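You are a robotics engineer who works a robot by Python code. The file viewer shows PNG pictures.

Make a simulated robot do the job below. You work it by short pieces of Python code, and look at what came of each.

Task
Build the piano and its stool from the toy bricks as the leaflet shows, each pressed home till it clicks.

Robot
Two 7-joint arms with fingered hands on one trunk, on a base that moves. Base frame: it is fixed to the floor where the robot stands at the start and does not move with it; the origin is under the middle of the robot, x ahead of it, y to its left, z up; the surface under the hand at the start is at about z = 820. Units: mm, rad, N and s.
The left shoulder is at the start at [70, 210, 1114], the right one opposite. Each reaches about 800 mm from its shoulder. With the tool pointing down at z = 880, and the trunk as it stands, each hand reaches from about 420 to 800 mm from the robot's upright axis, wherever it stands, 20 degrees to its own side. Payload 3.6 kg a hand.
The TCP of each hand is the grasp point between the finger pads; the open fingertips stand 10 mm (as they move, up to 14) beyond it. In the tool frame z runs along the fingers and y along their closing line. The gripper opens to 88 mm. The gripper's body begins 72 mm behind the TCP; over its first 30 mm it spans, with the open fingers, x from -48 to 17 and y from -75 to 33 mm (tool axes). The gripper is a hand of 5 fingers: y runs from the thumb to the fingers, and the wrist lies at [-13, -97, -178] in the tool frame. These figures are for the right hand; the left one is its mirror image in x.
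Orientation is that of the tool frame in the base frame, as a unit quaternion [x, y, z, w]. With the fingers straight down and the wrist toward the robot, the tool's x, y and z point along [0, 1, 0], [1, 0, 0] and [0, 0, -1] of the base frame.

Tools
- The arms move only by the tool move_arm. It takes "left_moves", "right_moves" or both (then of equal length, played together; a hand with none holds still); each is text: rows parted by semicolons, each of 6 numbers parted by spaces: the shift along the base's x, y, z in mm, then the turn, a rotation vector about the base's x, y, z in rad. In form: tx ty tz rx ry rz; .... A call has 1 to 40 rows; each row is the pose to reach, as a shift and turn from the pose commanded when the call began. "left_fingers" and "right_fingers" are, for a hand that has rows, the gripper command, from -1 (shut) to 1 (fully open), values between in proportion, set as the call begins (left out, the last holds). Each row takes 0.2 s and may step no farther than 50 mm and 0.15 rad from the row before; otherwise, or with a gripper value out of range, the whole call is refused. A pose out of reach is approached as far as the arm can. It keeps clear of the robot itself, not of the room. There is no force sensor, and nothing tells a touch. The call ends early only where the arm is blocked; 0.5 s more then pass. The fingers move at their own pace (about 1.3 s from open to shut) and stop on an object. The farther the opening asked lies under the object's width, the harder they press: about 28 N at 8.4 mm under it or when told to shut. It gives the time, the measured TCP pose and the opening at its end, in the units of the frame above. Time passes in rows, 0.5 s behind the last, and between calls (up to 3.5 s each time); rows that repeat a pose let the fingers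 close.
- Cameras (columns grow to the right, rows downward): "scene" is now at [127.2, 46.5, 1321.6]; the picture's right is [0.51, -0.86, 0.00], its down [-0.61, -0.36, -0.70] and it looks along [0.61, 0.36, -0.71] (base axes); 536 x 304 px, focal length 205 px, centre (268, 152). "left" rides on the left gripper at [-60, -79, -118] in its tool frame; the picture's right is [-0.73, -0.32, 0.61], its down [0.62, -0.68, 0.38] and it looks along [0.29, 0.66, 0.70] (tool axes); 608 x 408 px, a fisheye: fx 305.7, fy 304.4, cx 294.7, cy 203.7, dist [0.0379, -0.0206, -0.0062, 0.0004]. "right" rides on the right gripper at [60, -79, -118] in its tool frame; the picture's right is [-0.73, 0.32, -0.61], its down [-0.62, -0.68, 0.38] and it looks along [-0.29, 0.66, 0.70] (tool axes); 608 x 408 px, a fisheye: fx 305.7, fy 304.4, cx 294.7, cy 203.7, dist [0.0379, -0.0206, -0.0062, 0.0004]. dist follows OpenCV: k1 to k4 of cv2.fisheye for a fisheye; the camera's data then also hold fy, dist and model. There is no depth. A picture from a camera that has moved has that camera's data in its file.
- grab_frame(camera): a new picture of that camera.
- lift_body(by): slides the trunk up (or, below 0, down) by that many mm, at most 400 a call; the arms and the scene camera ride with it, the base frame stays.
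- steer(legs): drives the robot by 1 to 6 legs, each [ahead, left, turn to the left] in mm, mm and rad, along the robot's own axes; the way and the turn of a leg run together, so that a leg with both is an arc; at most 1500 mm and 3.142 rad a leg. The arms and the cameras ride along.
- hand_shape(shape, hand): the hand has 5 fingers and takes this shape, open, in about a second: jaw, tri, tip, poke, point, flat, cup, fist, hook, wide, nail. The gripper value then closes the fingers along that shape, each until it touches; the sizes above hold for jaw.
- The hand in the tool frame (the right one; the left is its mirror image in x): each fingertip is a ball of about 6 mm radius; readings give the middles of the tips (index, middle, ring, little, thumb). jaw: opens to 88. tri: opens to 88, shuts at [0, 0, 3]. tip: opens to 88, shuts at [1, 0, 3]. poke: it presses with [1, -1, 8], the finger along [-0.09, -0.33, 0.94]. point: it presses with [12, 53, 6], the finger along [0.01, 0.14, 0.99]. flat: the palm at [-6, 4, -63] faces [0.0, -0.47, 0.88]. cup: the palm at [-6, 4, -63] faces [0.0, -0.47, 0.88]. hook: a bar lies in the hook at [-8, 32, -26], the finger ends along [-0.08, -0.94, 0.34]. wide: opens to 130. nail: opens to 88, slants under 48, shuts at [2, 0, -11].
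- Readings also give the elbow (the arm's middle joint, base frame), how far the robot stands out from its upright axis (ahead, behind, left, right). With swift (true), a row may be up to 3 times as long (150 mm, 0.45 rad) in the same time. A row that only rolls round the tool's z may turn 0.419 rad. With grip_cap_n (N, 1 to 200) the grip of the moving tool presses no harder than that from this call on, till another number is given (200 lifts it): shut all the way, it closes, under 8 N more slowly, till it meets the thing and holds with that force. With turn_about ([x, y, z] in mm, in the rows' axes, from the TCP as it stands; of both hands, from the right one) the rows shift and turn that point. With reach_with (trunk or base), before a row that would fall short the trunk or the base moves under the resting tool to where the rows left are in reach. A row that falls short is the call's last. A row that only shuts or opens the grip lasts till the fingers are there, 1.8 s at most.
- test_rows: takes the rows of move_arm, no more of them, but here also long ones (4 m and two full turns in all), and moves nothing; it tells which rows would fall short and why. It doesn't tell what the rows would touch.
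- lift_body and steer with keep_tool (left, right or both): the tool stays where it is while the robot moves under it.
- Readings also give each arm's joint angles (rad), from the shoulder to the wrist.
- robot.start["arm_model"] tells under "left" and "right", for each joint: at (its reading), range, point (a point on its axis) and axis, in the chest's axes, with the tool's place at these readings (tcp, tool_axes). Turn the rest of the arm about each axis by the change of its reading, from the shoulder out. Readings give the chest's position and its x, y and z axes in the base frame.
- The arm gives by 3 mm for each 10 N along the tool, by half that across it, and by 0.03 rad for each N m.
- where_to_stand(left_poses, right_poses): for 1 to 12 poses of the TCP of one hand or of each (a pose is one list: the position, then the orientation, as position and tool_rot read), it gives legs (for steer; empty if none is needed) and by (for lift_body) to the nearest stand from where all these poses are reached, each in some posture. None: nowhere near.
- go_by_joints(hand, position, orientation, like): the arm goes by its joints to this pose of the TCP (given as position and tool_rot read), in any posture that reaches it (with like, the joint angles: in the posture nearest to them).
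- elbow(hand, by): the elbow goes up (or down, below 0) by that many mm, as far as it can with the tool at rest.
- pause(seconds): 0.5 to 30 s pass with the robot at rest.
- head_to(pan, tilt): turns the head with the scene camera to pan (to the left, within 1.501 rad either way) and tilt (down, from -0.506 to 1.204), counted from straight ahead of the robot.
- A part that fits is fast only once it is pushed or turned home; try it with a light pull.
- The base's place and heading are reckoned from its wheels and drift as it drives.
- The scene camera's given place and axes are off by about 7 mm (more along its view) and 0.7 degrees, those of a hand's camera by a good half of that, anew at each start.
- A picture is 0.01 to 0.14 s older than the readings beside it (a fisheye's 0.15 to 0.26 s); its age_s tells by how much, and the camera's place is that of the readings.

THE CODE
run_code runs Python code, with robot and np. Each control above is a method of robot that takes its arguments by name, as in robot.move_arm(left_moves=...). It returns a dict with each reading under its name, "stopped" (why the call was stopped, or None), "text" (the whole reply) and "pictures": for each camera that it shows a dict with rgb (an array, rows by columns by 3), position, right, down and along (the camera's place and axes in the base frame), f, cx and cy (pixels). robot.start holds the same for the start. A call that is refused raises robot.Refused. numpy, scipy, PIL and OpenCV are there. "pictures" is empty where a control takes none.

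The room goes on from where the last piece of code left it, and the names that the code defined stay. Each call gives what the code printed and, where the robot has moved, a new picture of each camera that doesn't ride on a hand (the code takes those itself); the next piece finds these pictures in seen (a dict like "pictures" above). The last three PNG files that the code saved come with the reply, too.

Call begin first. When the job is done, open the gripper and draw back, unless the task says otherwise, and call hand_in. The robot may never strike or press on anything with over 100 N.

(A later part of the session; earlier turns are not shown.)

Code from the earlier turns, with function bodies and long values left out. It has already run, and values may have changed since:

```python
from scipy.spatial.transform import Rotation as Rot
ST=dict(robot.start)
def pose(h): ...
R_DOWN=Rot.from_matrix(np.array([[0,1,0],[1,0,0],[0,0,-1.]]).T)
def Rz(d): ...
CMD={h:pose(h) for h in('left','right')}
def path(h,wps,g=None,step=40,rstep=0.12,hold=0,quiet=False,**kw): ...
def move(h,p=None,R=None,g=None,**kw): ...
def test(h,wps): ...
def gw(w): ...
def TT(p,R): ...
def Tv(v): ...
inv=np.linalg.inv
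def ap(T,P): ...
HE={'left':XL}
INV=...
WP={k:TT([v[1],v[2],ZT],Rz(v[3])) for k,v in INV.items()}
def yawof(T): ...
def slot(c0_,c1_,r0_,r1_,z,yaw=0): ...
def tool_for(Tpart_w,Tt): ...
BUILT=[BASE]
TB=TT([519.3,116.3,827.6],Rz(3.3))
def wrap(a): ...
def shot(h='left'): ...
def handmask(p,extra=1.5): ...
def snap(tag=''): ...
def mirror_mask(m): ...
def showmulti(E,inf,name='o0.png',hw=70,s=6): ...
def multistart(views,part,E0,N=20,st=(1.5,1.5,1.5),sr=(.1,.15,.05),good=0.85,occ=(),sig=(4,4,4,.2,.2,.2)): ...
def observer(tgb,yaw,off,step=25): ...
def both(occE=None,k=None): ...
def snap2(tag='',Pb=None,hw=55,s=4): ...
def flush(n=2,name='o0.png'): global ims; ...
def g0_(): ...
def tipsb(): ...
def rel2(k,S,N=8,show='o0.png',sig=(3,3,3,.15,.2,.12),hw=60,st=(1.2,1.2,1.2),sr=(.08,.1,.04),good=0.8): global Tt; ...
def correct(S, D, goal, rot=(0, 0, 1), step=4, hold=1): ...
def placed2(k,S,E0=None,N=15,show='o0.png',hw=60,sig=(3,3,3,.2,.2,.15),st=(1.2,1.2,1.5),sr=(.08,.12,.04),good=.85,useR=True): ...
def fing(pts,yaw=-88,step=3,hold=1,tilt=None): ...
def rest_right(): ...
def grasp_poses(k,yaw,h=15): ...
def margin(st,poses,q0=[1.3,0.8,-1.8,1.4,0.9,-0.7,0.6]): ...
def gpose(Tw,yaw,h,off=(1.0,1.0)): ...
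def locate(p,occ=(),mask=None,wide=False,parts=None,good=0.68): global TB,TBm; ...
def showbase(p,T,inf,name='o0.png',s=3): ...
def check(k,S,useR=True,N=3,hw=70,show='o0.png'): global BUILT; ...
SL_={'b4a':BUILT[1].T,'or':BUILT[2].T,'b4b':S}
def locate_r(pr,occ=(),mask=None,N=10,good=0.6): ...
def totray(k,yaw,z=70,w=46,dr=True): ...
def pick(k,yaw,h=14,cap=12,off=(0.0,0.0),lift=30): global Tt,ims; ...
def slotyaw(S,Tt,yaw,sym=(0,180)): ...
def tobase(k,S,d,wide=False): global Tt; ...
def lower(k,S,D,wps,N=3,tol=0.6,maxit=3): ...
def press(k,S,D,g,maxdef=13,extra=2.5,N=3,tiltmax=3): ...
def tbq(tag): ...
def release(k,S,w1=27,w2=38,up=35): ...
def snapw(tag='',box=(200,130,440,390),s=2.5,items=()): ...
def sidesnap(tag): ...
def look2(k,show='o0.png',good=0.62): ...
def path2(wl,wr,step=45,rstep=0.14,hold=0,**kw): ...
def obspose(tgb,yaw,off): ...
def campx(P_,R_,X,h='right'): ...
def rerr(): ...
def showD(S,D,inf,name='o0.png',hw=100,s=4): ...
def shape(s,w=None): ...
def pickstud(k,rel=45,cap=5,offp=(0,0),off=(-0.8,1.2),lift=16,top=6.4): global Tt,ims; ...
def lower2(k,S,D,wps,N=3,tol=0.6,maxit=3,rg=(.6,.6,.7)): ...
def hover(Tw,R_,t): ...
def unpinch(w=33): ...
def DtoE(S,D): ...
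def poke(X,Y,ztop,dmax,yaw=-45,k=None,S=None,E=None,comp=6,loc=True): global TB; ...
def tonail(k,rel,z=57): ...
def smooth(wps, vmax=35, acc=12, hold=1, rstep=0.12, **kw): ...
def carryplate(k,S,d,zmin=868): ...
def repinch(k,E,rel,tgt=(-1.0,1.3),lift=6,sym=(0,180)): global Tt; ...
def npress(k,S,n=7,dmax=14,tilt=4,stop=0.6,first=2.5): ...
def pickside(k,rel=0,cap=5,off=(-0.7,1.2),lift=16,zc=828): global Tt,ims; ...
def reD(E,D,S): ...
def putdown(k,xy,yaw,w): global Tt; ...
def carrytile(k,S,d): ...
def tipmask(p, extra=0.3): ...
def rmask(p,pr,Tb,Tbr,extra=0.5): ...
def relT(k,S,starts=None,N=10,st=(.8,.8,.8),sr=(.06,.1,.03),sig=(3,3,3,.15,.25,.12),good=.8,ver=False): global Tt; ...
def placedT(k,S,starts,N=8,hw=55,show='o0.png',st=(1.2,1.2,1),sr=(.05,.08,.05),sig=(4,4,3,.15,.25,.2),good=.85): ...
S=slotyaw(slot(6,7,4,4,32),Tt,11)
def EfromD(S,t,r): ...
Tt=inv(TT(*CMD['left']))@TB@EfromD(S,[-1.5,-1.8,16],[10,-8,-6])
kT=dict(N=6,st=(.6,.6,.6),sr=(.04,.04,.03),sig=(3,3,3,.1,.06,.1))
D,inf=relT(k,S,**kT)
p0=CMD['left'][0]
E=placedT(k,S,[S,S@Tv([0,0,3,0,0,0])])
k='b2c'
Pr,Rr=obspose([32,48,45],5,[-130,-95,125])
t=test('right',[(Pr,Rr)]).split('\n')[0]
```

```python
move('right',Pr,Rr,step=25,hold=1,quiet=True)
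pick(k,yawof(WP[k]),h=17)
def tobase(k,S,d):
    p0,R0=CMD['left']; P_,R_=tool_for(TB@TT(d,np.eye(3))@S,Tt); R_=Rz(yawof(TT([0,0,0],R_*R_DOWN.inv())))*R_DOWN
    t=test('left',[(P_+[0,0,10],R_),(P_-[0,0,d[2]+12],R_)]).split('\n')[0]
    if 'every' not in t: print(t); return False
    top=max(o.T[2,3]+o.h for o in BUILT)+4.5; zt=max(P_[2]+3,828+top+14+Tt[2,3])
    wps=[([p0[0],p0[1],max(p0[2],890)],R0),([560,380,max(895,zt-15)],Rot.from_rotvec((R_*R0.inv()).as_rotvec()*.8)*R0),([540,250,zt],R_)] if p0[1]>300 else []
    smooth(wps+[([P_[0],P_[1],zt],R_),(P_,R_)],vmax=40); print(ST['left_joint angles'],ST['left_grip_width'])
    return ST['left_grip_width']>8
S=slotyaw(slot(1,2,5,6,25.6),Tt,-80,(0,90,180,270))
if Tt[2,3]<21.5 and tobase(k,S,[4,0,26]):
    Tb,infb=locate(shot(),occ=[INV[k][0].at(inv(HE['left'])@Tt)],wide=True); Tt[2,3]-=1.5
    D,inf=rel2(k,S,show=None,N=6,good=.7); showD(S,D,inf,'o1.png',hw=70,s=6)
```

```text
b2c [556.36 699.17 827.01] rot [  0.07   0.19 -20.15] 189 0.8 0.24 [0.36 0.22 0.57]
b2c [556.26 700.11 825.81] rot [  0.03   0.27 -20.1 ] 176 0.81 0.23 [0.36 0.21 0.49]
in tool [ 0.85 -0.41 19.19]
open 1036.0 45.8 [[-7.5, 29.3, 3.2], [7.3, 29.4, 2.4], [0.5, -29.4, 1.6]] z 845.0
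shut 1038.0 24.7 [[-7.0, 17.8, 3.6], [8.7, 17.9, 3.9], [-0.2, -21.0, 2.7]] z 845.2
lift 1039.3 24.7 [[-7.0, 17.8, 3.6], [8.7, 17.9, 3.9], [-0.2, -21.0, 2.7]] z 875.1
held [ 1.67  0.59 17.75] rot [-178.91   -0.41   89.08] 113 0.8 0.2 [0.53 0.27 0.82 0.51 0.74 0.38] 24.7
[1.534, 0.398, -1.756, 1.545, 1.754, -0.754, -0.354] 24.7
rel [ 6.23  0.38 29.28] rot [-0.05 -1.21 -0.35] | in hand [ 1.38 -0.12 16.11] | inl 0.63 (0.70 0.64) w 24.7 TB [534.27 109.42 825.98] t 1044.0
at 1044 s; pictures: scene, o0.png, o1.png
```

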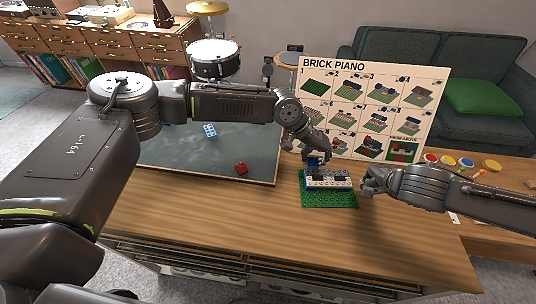

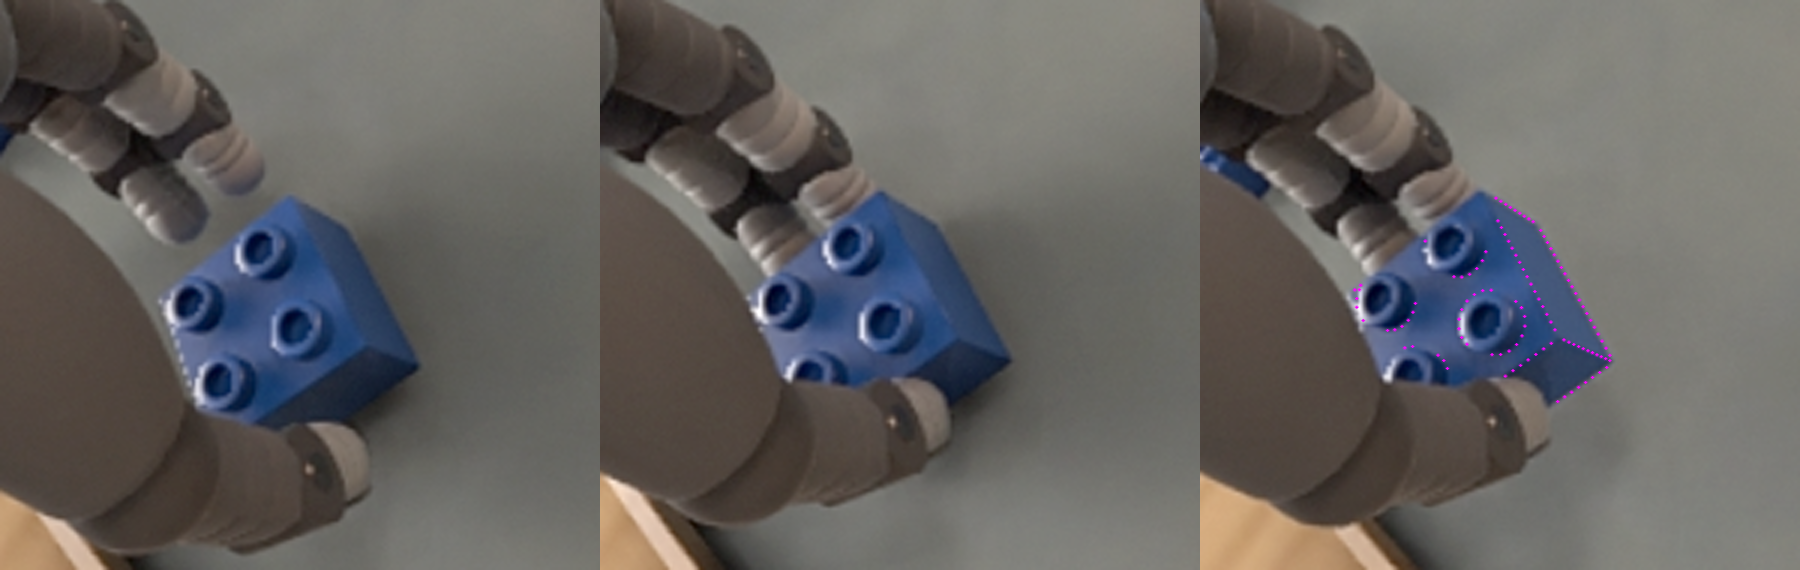

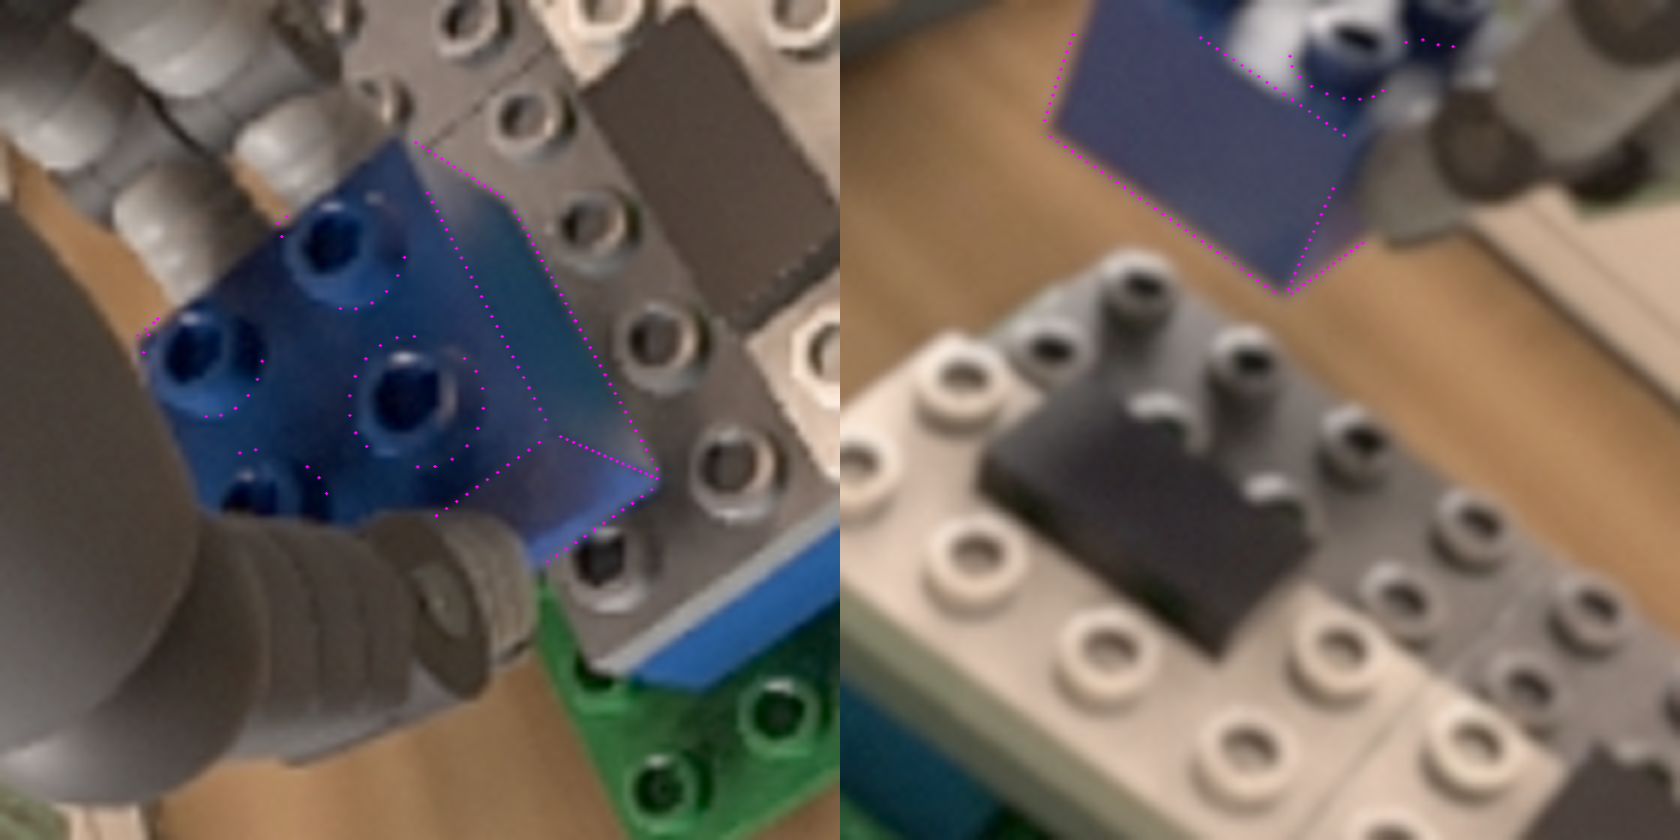

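```python
D,inf=lower2(k,S,D,[(3,0,16),(2.2,0,9),(1.0,0,5.6)],N=5,tol=.55,rg=(.7,.7,.7))
correct(S,D,(0.5,0,3.2),rot=(0,0,.5),step=2); D,inf=rel2(k,S,show=None,N=5,good=.7)
D,inf=npress(k,S,dmax=9); showD(S,D,inf,hw=70,s=6)
```

```text
rel [ 3.46  1.51 14.84] rot [-0.49 -1.13 -1.11] | in hand [ 2.04  0.26 16.57] | inl 0.61 (0.66 0.63) w 24.7 TB [534.83 107.55 826.73] t 1045.1
rel [2.91 0.29 8.75] rot [ 0.55 -0.01 -0.93] | in hand [ 2.17 -0.04 16.57] | inl 0.69 (0.68 0.63) w 24.7 TB [534.2  107.66 826.69] t 1046.2
rel [0.5  0.42 5.95] rot [ 0.09 -0.07  0.24] | in hand [ 1.96  0.   16.6 ] | inl 0.75 (0.65 0.64) w 24.7 TB [534.83 106.98 826.62] t 1046.9
rel [ 0.15 -0.16  3.9 ] rot [-0.54 -0.24  0.61] | in hand [ 2.04 -0.01 16.38] | inl 0.66 (0.63 0.64) w 24.7 TB [534.93 107.58 825.73] t 1047.5
rel [ 0.32 -0.07  3.3 ] rot [-0.04 -1.23  0.9 ] | in hand [ 2.27 -0.54 15.79] | inl 0.72 (0.61 0.63) w 24.9 TB [534.84 108.03 824.46] t 1048.2
   defl 3.4
rel [0.25 0.01 3.01] rot [-0.   -1.35  1.09] | in hand [ 1.99 -0.68 15.28] | inl 0.72 (0.62 0.64) w 25.4 TB [534.71 108.05 822.69] t 1048.9
   defl 4.4
rel [0.21 0.23 0.71] rot [ 0.36 -1.4   1.08] | in hand [ 1.84 -0.93 15.1 ] | inl 0.74 (0.60 0.63) w 25.4 TB [534.58 108.05 822.68] t 1049.6
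   defl 4.3
rel [0.3  0.05 0.04] rot [-0.3  -0.89  1.26] | in hand [ 1.91 -0.74 14.87] | inl 0.77 (0.61 0.63) w 25.6 TB [534.55 108.05 821.04] t 1050.3
   defl 5.7
at 1050 s; pictures: scene, o0.png
```

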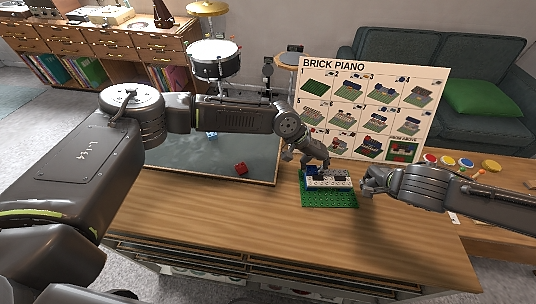

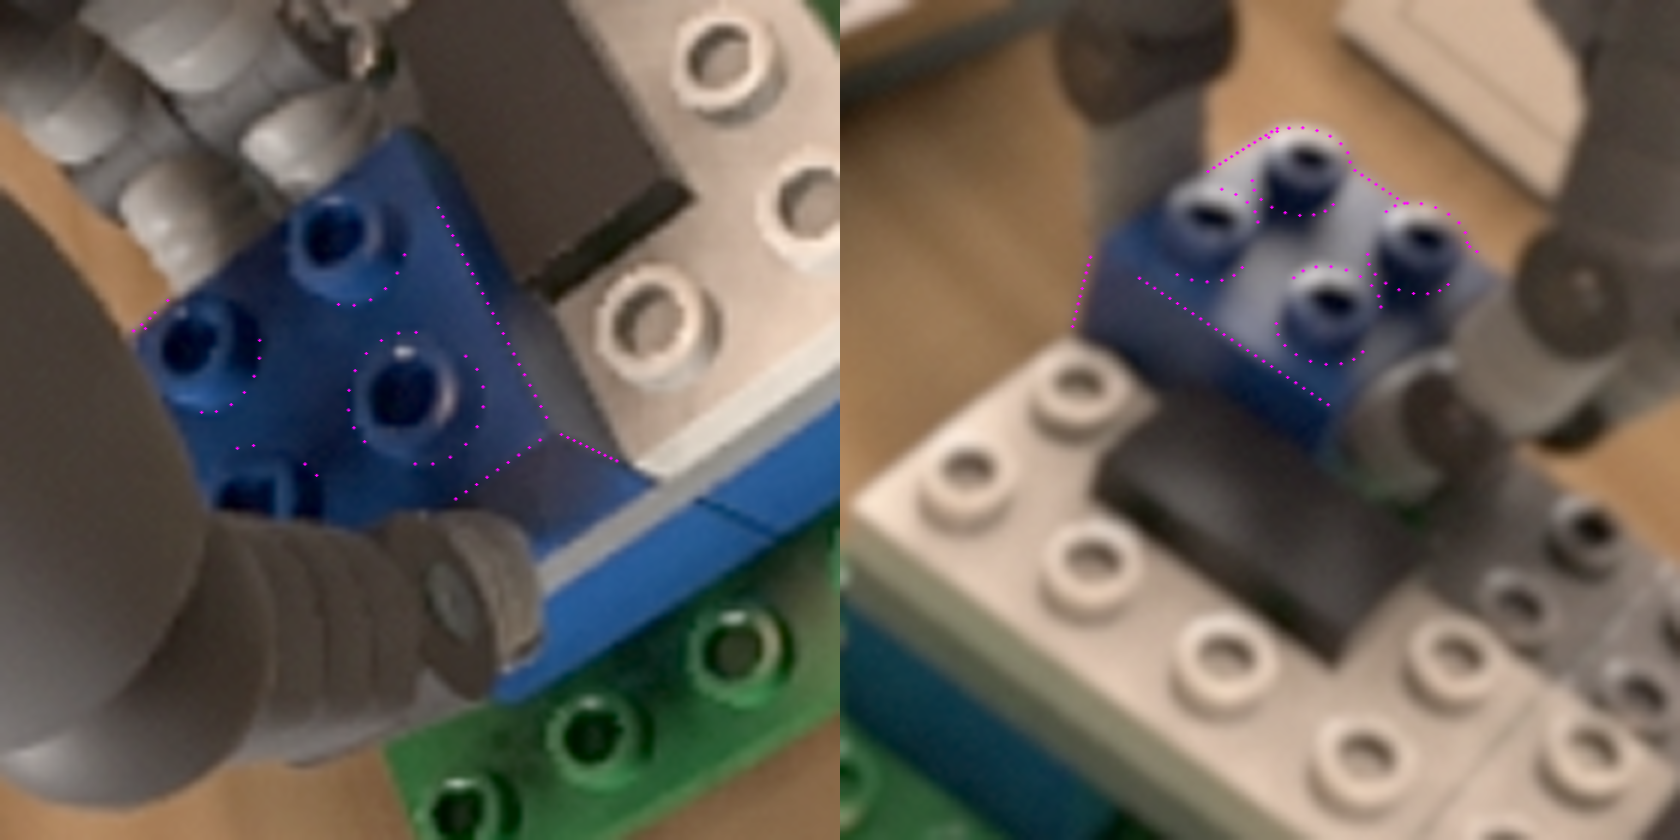

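```python
def finish(k,S,extra=2,w1=30,w2=38):
    move('left',CMD['left'][0]-[0,0,extra],step=1.3,hold=2,quiet=True)
    df=pose('left')[0][2]-CMD['left'][0][2]; print('last defl %.1f'%df)
    move('left',CMD['left'][0]+[0,0,max(0,df-1.5)],step=2.5,hold=1,quiet=True)
    release(k,S,w1=w1,w2=w2)
finish(k,S); check(k,S,show='o1.png',hw=60)
k='lb'; print(totray(k,yawof(WP[k]),dr=False))
Pr,Rr=obspose([32,0,45],35,[-85,-170,135]); t=test('right',[(Pr,Rr)]).split('\n')[0]; print(Pr,campx(Pr,Rr,ap(TB,[32,0,38])),t)
```

```text
last defl 6.3
placed b2c [-0.41  0.1   0.31] rot [0.13 0.46 0.02] inl 0.73 (0.67, 0.64) TB [534.21 108.15 828.94] 11.5
lb [667.97 528.23 827.08] rot [  0.25  -0.14 -50.92] 298 0.81 0.21 [0.23 0.17 0.46]
True
[580.14 -59.63 890.67] [155.4   40.22] every row is in reach
at 1060 s; pictures: scene, o1.png, o0.png
```

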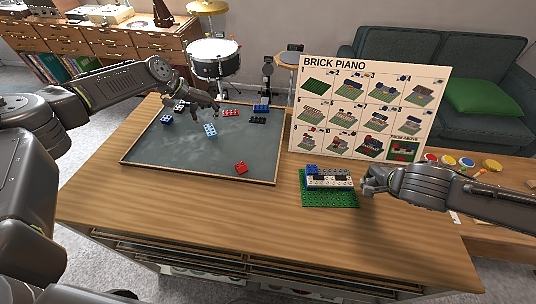

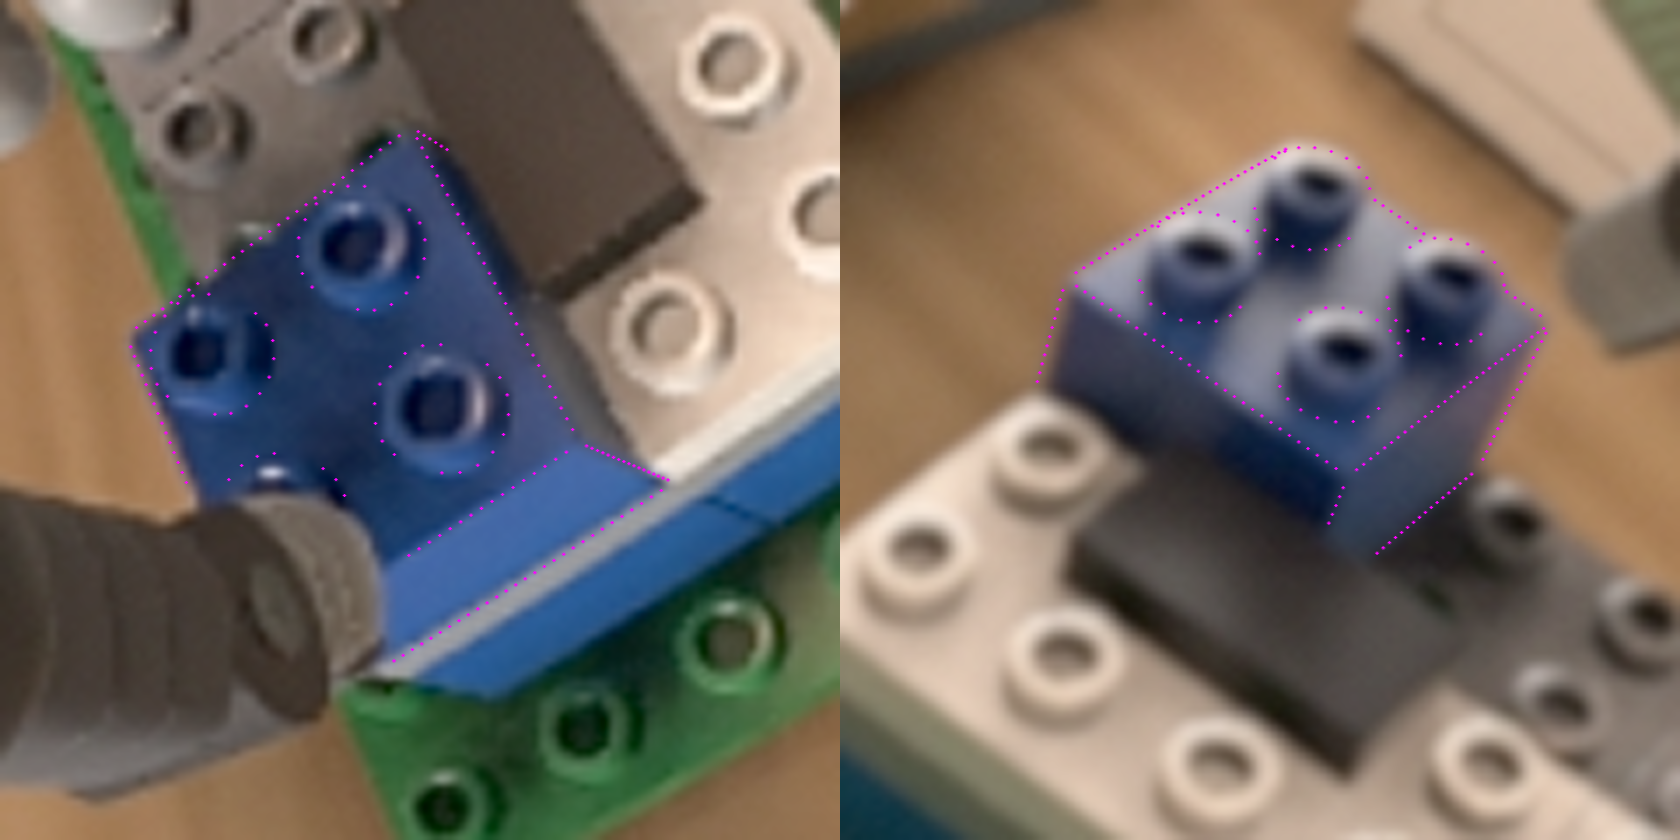

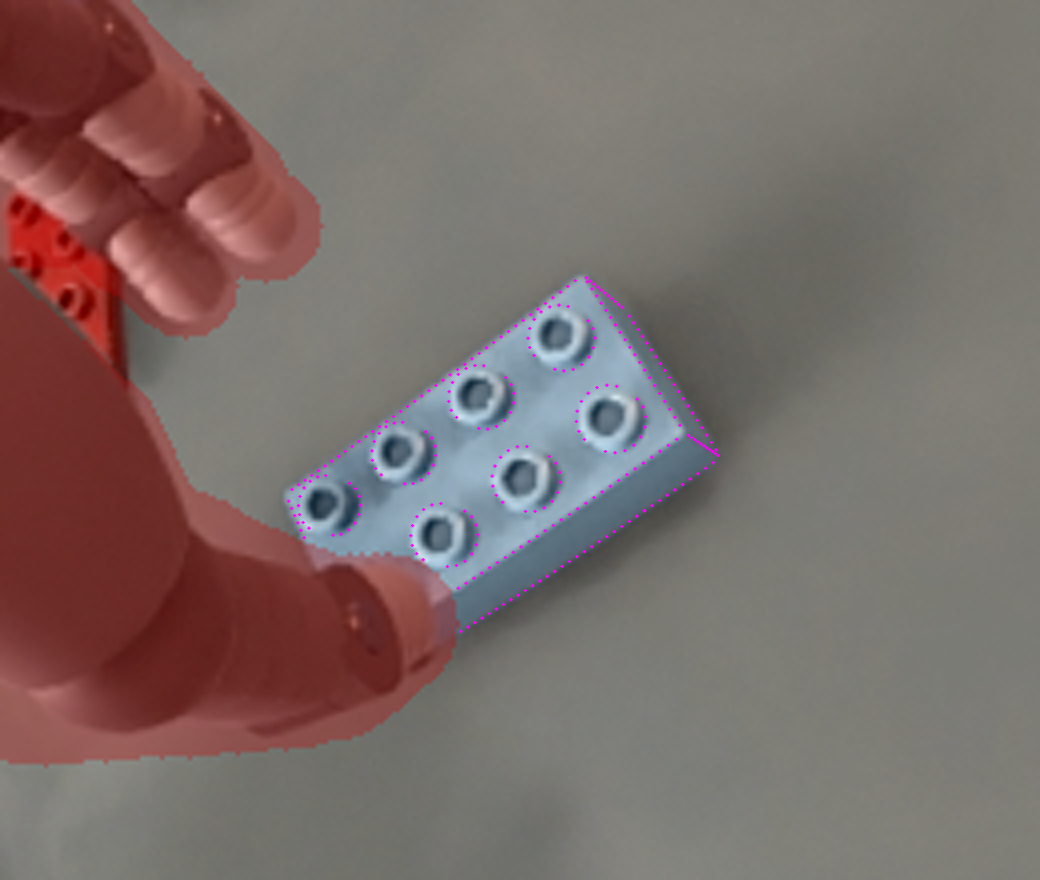

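```python
path('right',[(CMD['right'][0]+[0,-40,10],None,25),(Pr,Rr,25)],hold=1,quiet=True)
pick(k,yawof(WP[k]),h=18.8,off=(-0.8,0))
S=slotyaw(slot(3,6,5,6,25.6),Tt,11)
if Tt[2,3]<23 and tobase(k,S,[4,-4,30]):
    Tb,infb=locate(shot(),occ=[INV[k][0].at(inv(HE['left'])@Tt)],wide=True); Tt[2,3]-=1.5
    D,inf=rel2(k,S,show=None,N=6,good=.7); showD(S,D,inf,'o1.png',hw=80,s=5)
```

```text
lb [666.96 529.35 826.71] rot [  0.26  -0.23 -50.93] 261 0.81 0.21 [0.24 0.15 0.4 ]
lb [668.24 529.68 827.14] rot [  0.19  -0.23 -50.94] 237 0.8 0.2 [0.26 0.15 0.36]
in tool [ 0.4   0.54 19.66]
open 1064.6 45.6 [[-7.0, 28.9, 3.5], [7.3, 28.9, 2.6], [-0.4, -29.3, 2.3]] z 847.0
shut 1066.4 26.8 [[-7.5, 19.7, 3.1], [6.9, 18.7, 3.8], [-0.3, -19.3, 2.2]] z 847.0
lift 1067.9 26.4 [[-8.2, 19.2, 2.9], [6.5, 18.5, 3.7], [-0.3, -19.3, 2.2]] z 876.1
held [-0.49  0.93 18.44] rot [179.89  -0.73  89.51] 189 0.76 0.23 [0.33 0.17 0.48 0.41 0.44 0.3 ] 26.4
[1.677, -0.028, -1.922, 1.527, 1.042, -1.361, 1.883] 26.3
rel [ 2.14 -6.84 30.95] rot [-0.3   0.65 -0.59] | in hand [-0.73  0.59 18.2 ] | inl 0.84 (0.66 0.58) w 26.3 TB [535.6  110.31 827.95] t 1072.5
at 1073 s; pictures: scene, o0.png, o1.png
```

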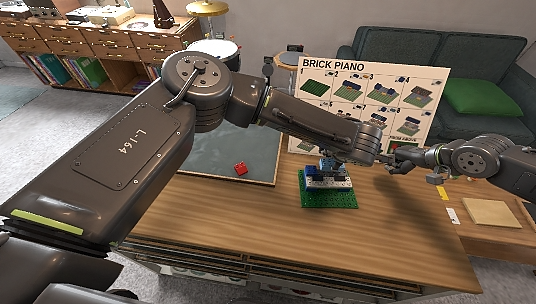

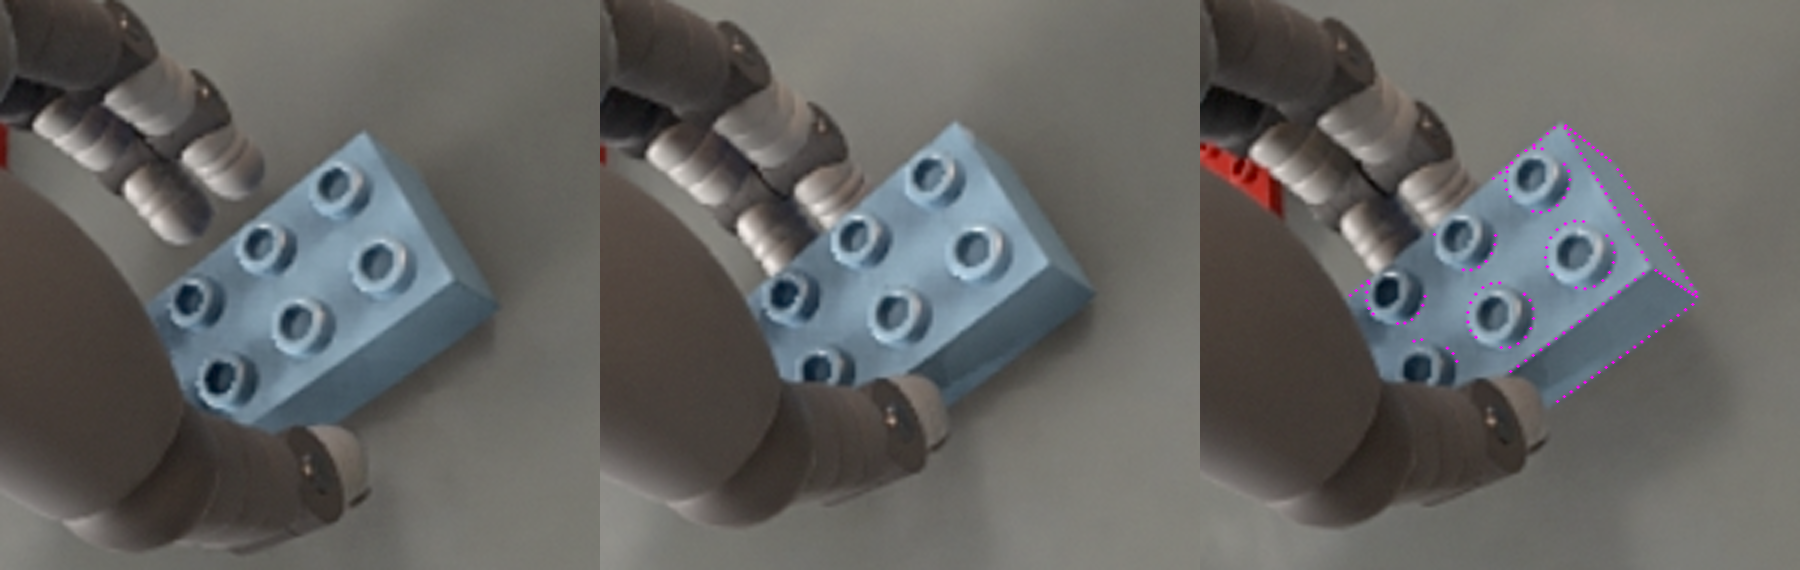

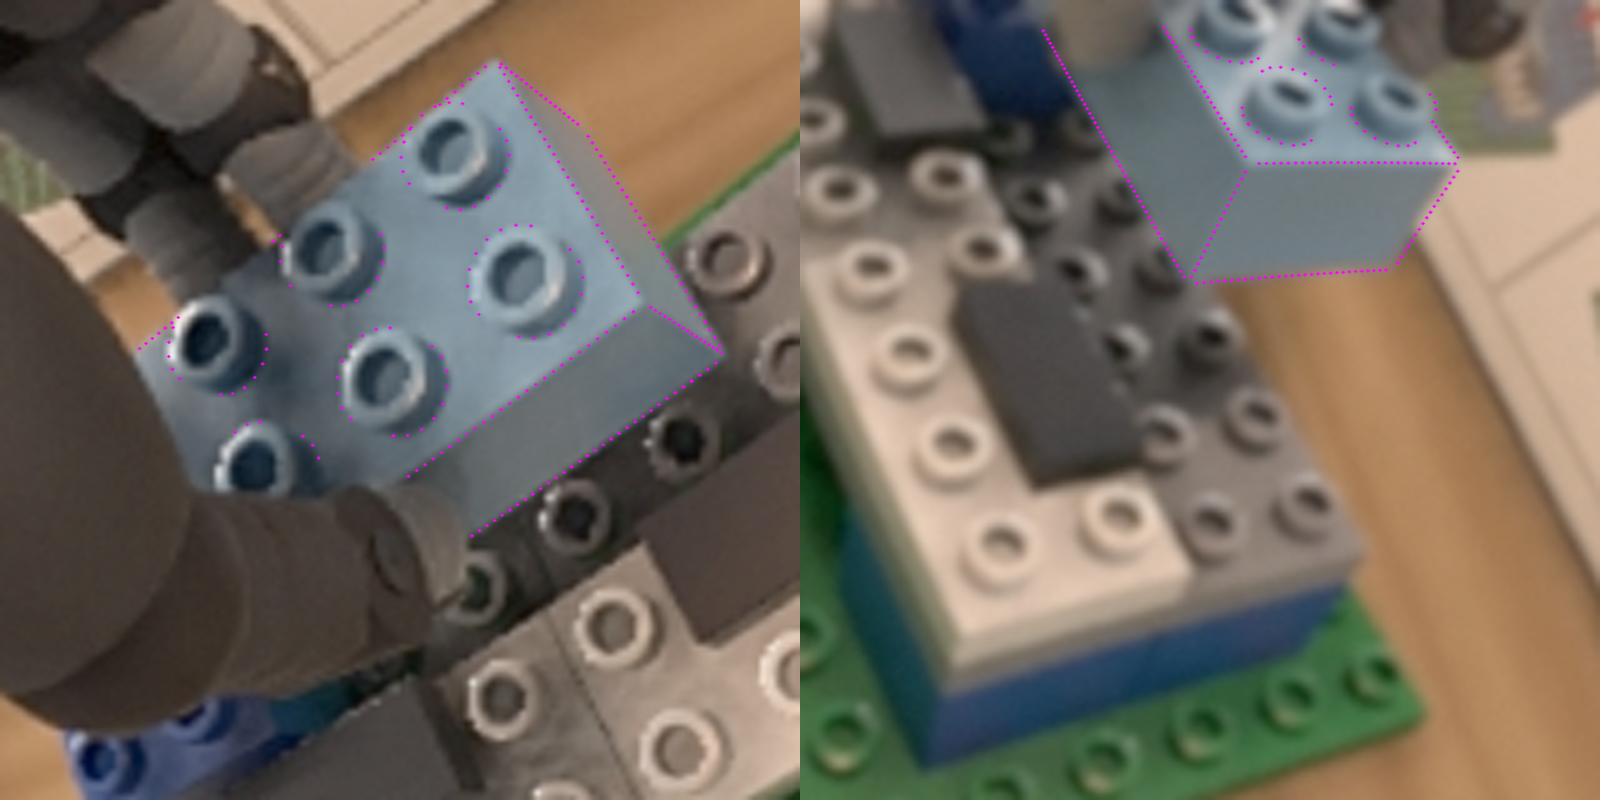

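```python
D,inf=lower2(k,S,D,[(3,-3,21),(2.2,-2,10),(0.9,-0.7,5.6)],N=5,tol=.55,rg=(.7,.7,.7))
correct(S,D,(0.35,-0.1,3.2),rot=(0,0,.5),step=2); D,inf=rel2(k,S,show=None,N=5,good=.7)
D,inf=npress(k,S,dmax=7,n=4); showD(S,D,inf,hw=80,s=5)
```

```text
rel [ 2.86 -1.56 21.62] rot [ 0.71 -0.37  0.77] | in hand [-0.37  0.78 18.79] | inl 0.84 (0.62 0.57) w 24.8 TB [536.08 109.25 826.8 ] t 1073.4
rel [ 3.11 -1.77 10.66] rot [ 0.54 -0.78  1.19] | in hand [-0.32  0.88 18.97] | inl 0.91 (0.63 0.56) w 24.9 TB [535.14 108.94 826.13] t 1074.2
rel [-0.03 -1.27  4.66] rot [0.18 0.28 0.59] | in hand [-0.47  0.27 18.36] | inl 0.86 (0.65 0.56) w 24.9 TB [535.27 109.5  827.78] t 1075.3
rel [-0.25 -0.88  5.03] rot [0.34 0.65 0.5 ] | in hand [-0.25  0.12 18.01] | inl 0.85 (0.67 0.57) w 25.0 TB [536.3  110.09 828.56] t 1075.9
rel [ 1.68 -0.21  5.71] rot [ 0.05  0.26 -1.3 ] | in hand [-0.07  0.11 18.09] | inl 0.87 (0.66 0.56) w 24.4 TB [535.65 109.61 828.31] t 1076.5
rel [1.22 0.29 4.39] rot [ 0.75  0.35 -2.05] | in hand [ 0.27  0.3  18.35] | inl 0.87 (0.67 0.56) w 24.4 TB [535.04 109.2  826.87] t 1077.2
rel [1.   0.33 4.27] rot [ 1.31  0.68 -1.62] | in hand [ 0.47 -0.1  17.77] | inl 0.87 (0.67 0.54) w 24.9 TB [534.83 109.38 825.06] t 1077.9
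   defl 1.8
rel [0.48 0.46 4.07] rot [ 1.37  1.4  -1.03] | in hand [ 0.45 -0.35 17.07] | inl 0.84 (0.68 0.56) w 26.1 TB [535.07 109.42 823.48] t 1078.6
   defl 3.3
rel [0.13 0.46 3.09] rot [0.02 0.52 0.2 ] | in hand [-0.25 -0.28 16.68] | inl 0.85 (0.70 0.56) w 26.6 TB [535.5  108.99 822.45] t 1079.3
   defl 3.7
rel [0.1  0.46 3.05] rot [-0.02  0.57  0.18] | in hand [-0.34 -0.55 16.19] | inl 0.86 (0.69 0.57) w 26.6 TB [535.27 108.88 820.46] t 1080.0
   defl 5.9
at 1080 s; pictures: scene, o0.png
```

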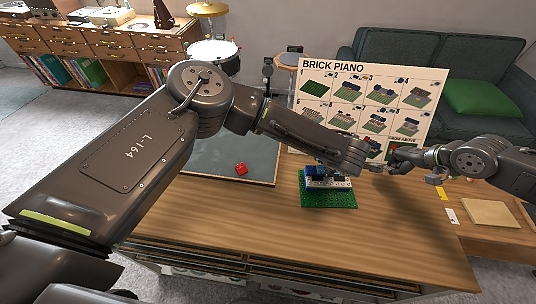

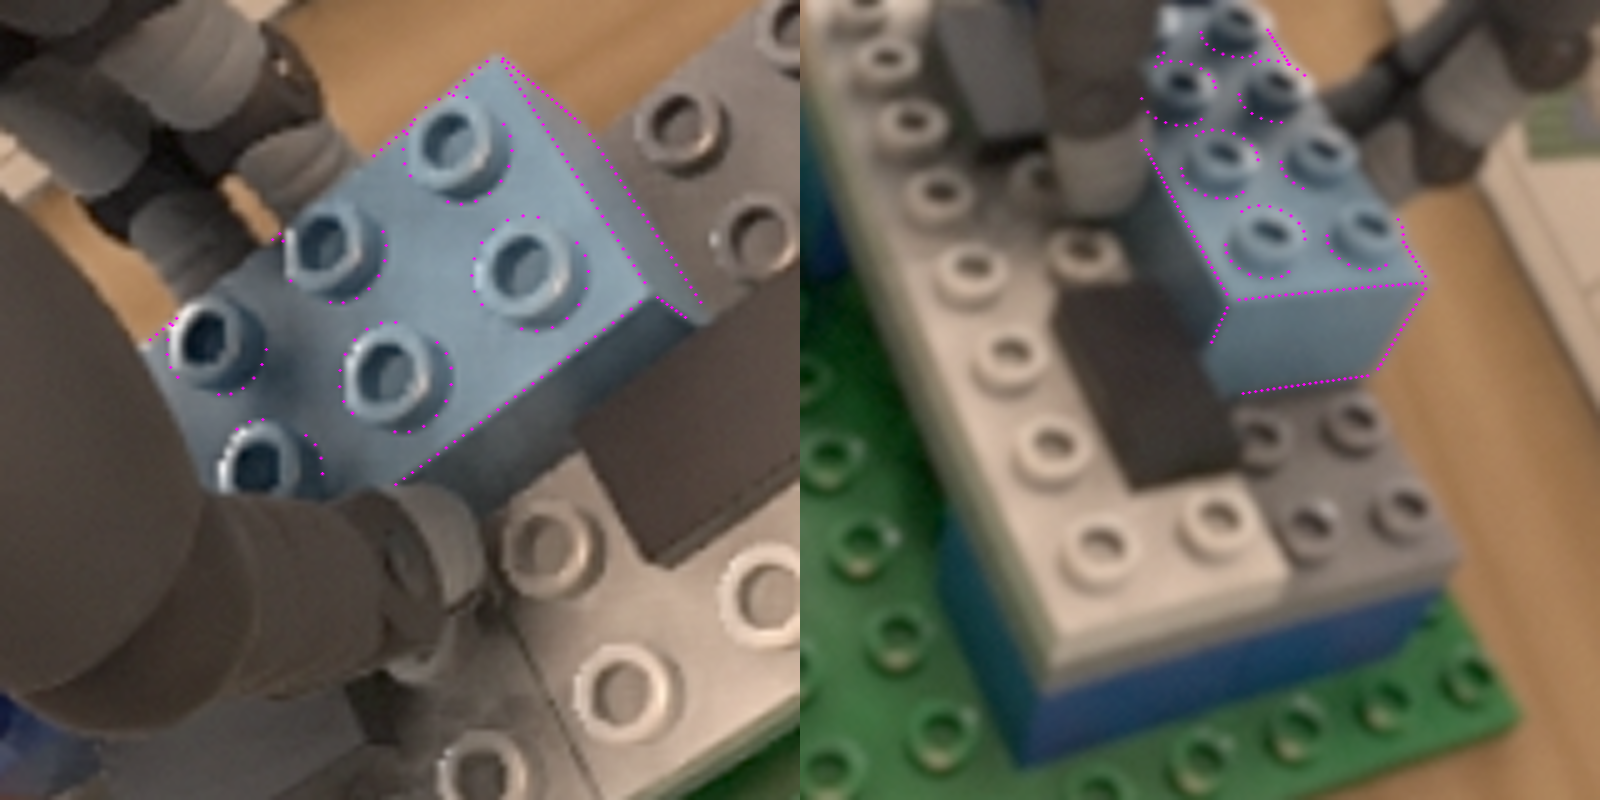

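```python
D,inf=npress(k,S,dmax=11.5,n=4); showD(S,D,inf,hw=80,s=5)
```

```text
rel [0.22 0.47 2.85] rot [-0.1   0.37  0.21] | in hand [-0.08 -0.19 16.09] | inl 0.84 (0.69 0.56) w 27.2 TB [535.49 109.25 818.22] t 1080.7
   defl 8.6
rel [0.22 0.49 2.91] rot [0.09 0.34 0.22] | in hand [ 0.04 -0.2  15.84] | inl 0.85 (0.69 0.56) w 27.9 TB [535.52 109.41 815.83] t 1081.4
   defl 10.9
rel [0.24 0.46 2.82] rot [0.03 0.28 0.16] | in hand [ 0.22 -0.01 15.58] | inl 0.87 (0.69 0.58) w 28.6 TB [535.72 109.66 813.6 ] t 1082.1
   defl 13.1
at 1082 s; pictures: scene, o0.png
```

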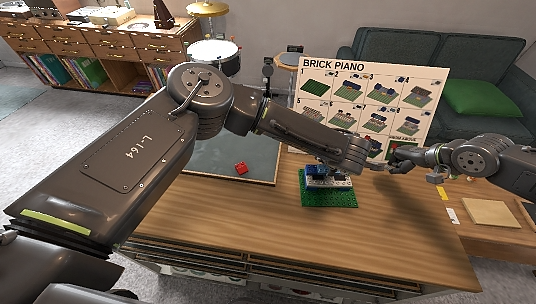

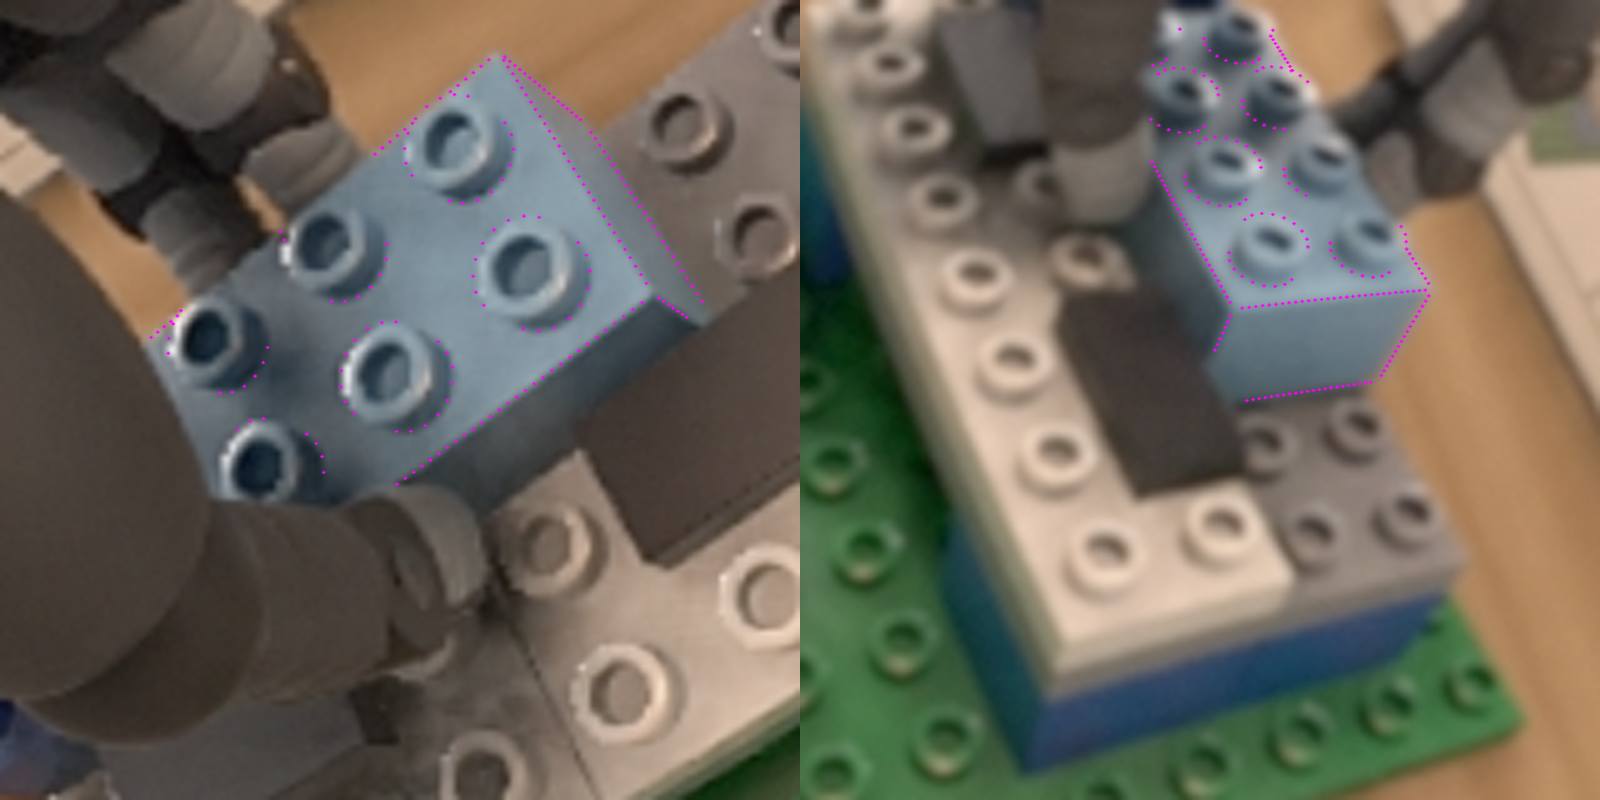

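```python
def letgo(w1=34,w2=40,up=35):
    df=pose('left')[0][2]-CMD['left'][0][2]
    move('left',CMD['left'][0]+[0,0,max(0,df-0.5)],step=2.5,hold=1,quiet=True)
    move('left',CMD['left'][0]+[0,0,1.5],g=gw(w1),step=1,hold=2,quiet=True)
    move('left',CMD['left'][0]+[0,0,3],g=gw(w2),step=1.5,hold=1,quiet=True)
    p0=CMD['left'][0]; path('left',[(p0+[0,0,14],None,4),(p0+[0,0,up],None,10)],hold=1,quiet=True)
letgo(); move('left',CMD['left'][0]+[0,0,10],quiet=True); shape('poke')
fing([(40,12,80,15)],yaw=-45)
E=placed2(k,S,E0=DtoE(S,D),hw=80,N=4,good=.75)
```

```text
placed lb [-0.12  0.12  3.4 ] rot [0.33 0.26 0.29] inl 0.87 (0.73, 0.58) TB [534.78 109.12 826.91] 10.2
at 1093 s; pictures: scene, o0.png
```

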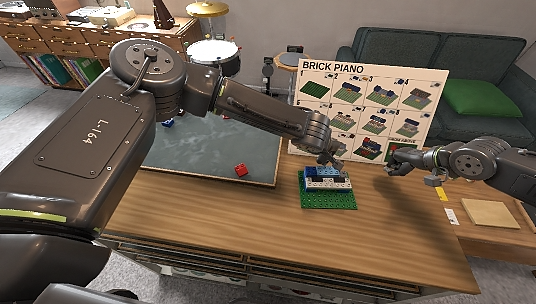

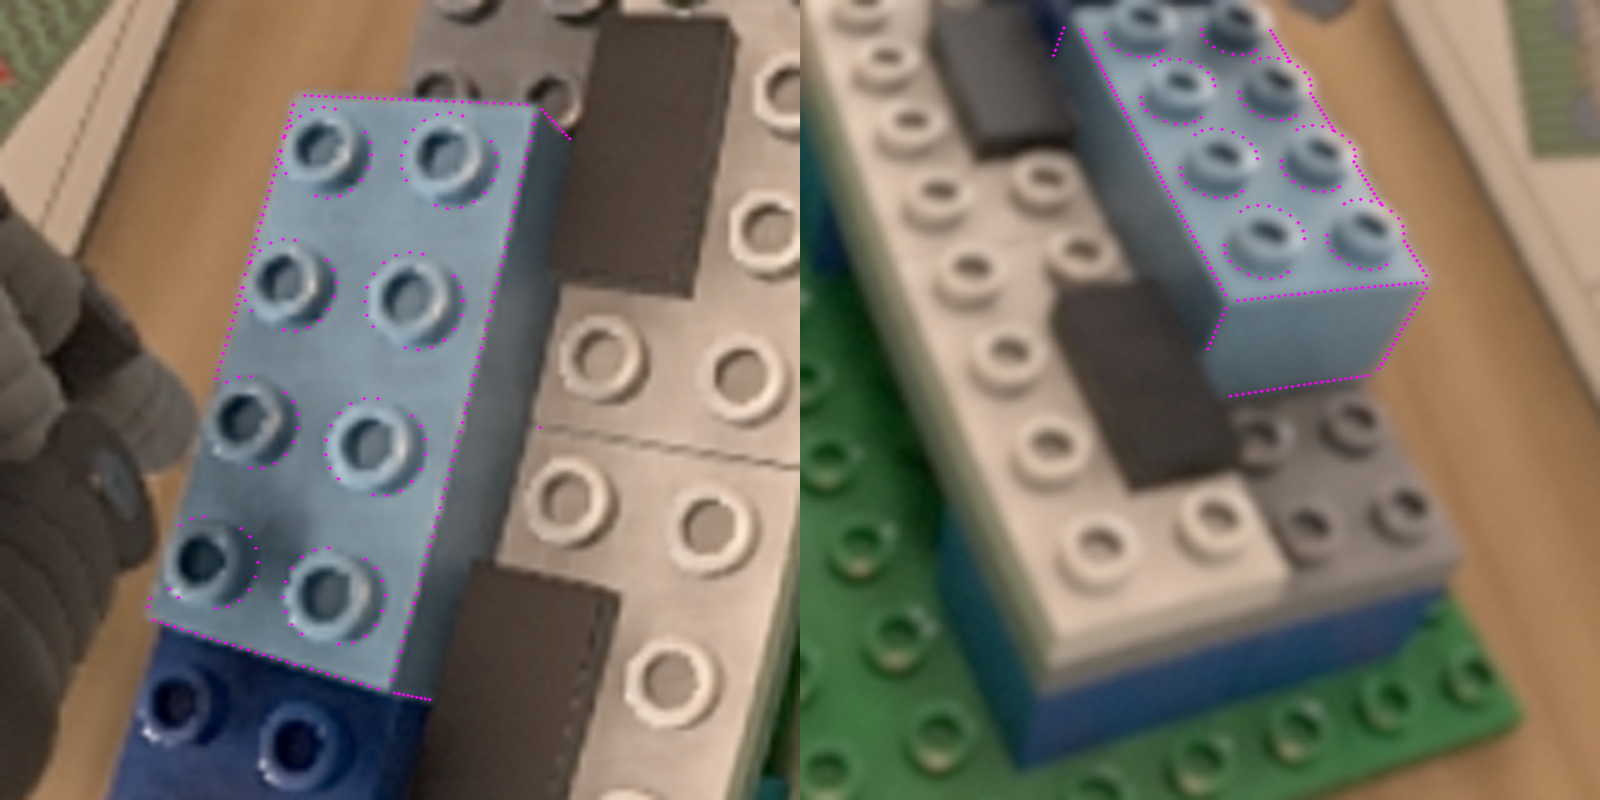

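```python
poke(32,0,48,13.5,k=k,S=S,E=E)
fing([(40,12,78,10)],yaw=-45)
E=placed2(k,S,E0=S@Tv([0,0,.5,0,0,0]),hw=80,N=6,sr=(.03,.03,.01),st=(.5,.5,1.5),good=.8)
```

```text
poke 32 0 [(48.3, 1.6), (46.5, 3.8), (46.1, 7.4), (45.2, 10.5), (44.1, 12.4), (44.0, 13.4)]
placed lb [-0.03 -0.01  0.14] rot [ 0.12 -0.02  0.15] inl 0.86 (0.72, 0.59) TB [538.73 108.21 828.1 ] 10.9
at 1106 s; pictures: scene, o0.png
```

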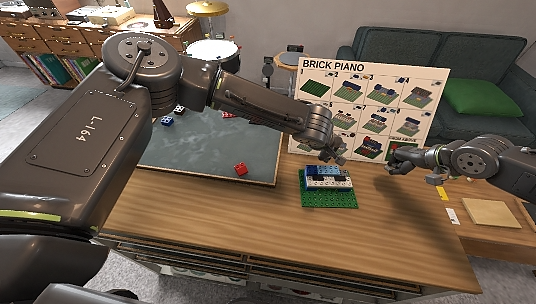

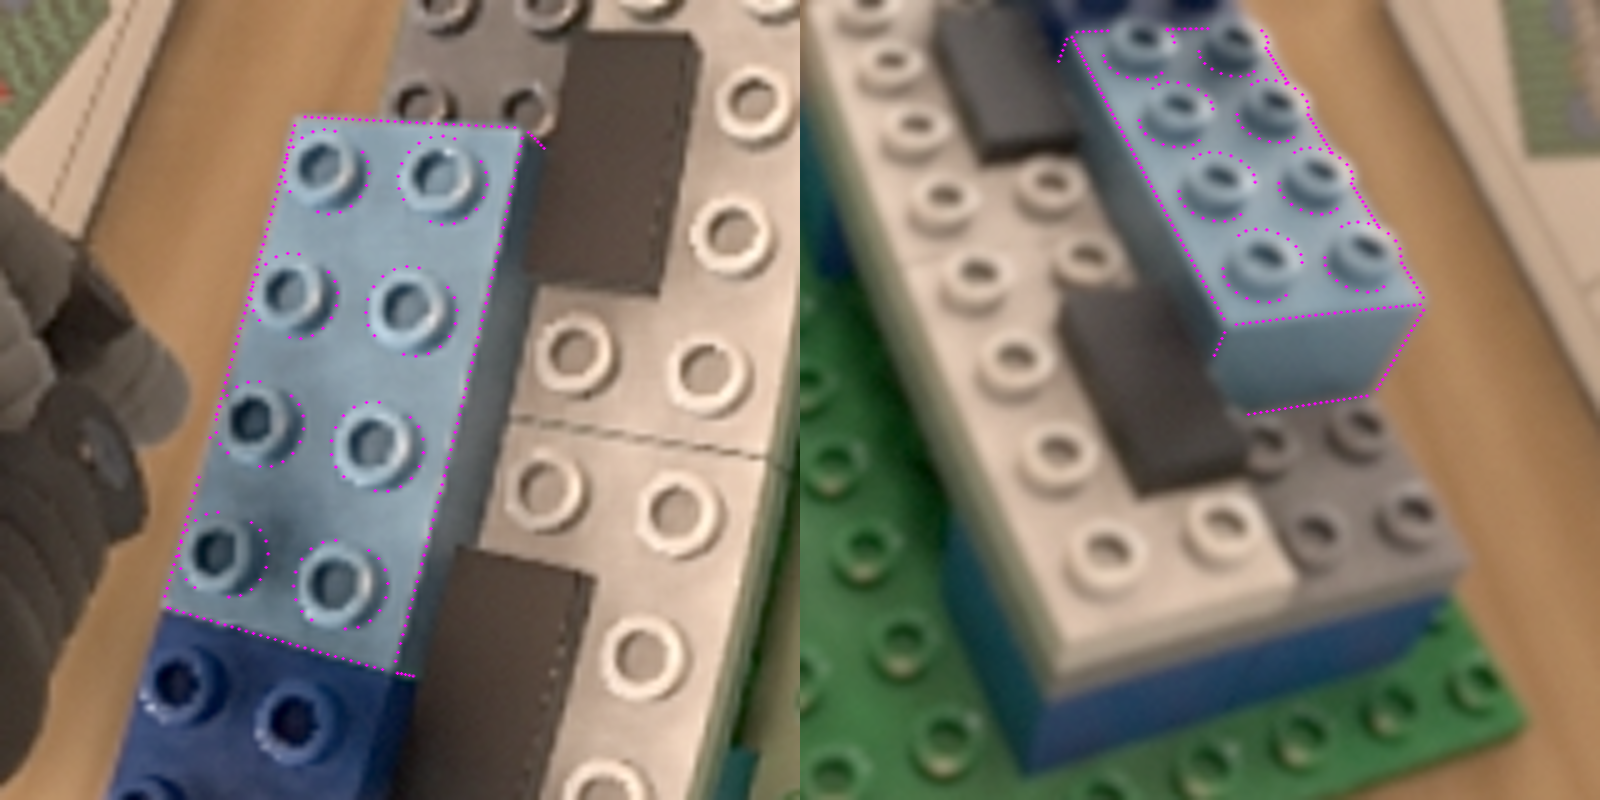

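```python
BUILT.append(INV[k][0].at(S)); SL_[k]=S
move('left',CMD['left'][0]+[0,0,30],step=20,quiet=True); shape('tri',46)
k='b2d'; WP[k]=TT([686,712,828],Rz(-2)); print(totray(k,-2,dr=False)); look2(k)
Pr,Rr=obspose([32,-48,45],35,[-95,-170,135]); t=test('right',[(Pr,Rr)]).split('\n')[0]; print(Pr,campx(Pr,Rr,ap(TB,[32,-48,38])),t)
```

```text
b2d [687.86 714.6  829.61] rot [-0.13  0.17 -3.62] 198 0.88 0.23 [0.3  0.24 0.66]
True
b2d [687.76 714.53 829.79] rot [-0.19  0.29 -3.54] 0.88
[ 583.7  -106.72  889.79] [167.98  41.14] every row is in reach
at 1115 s; pictures: scene, o0.png
```

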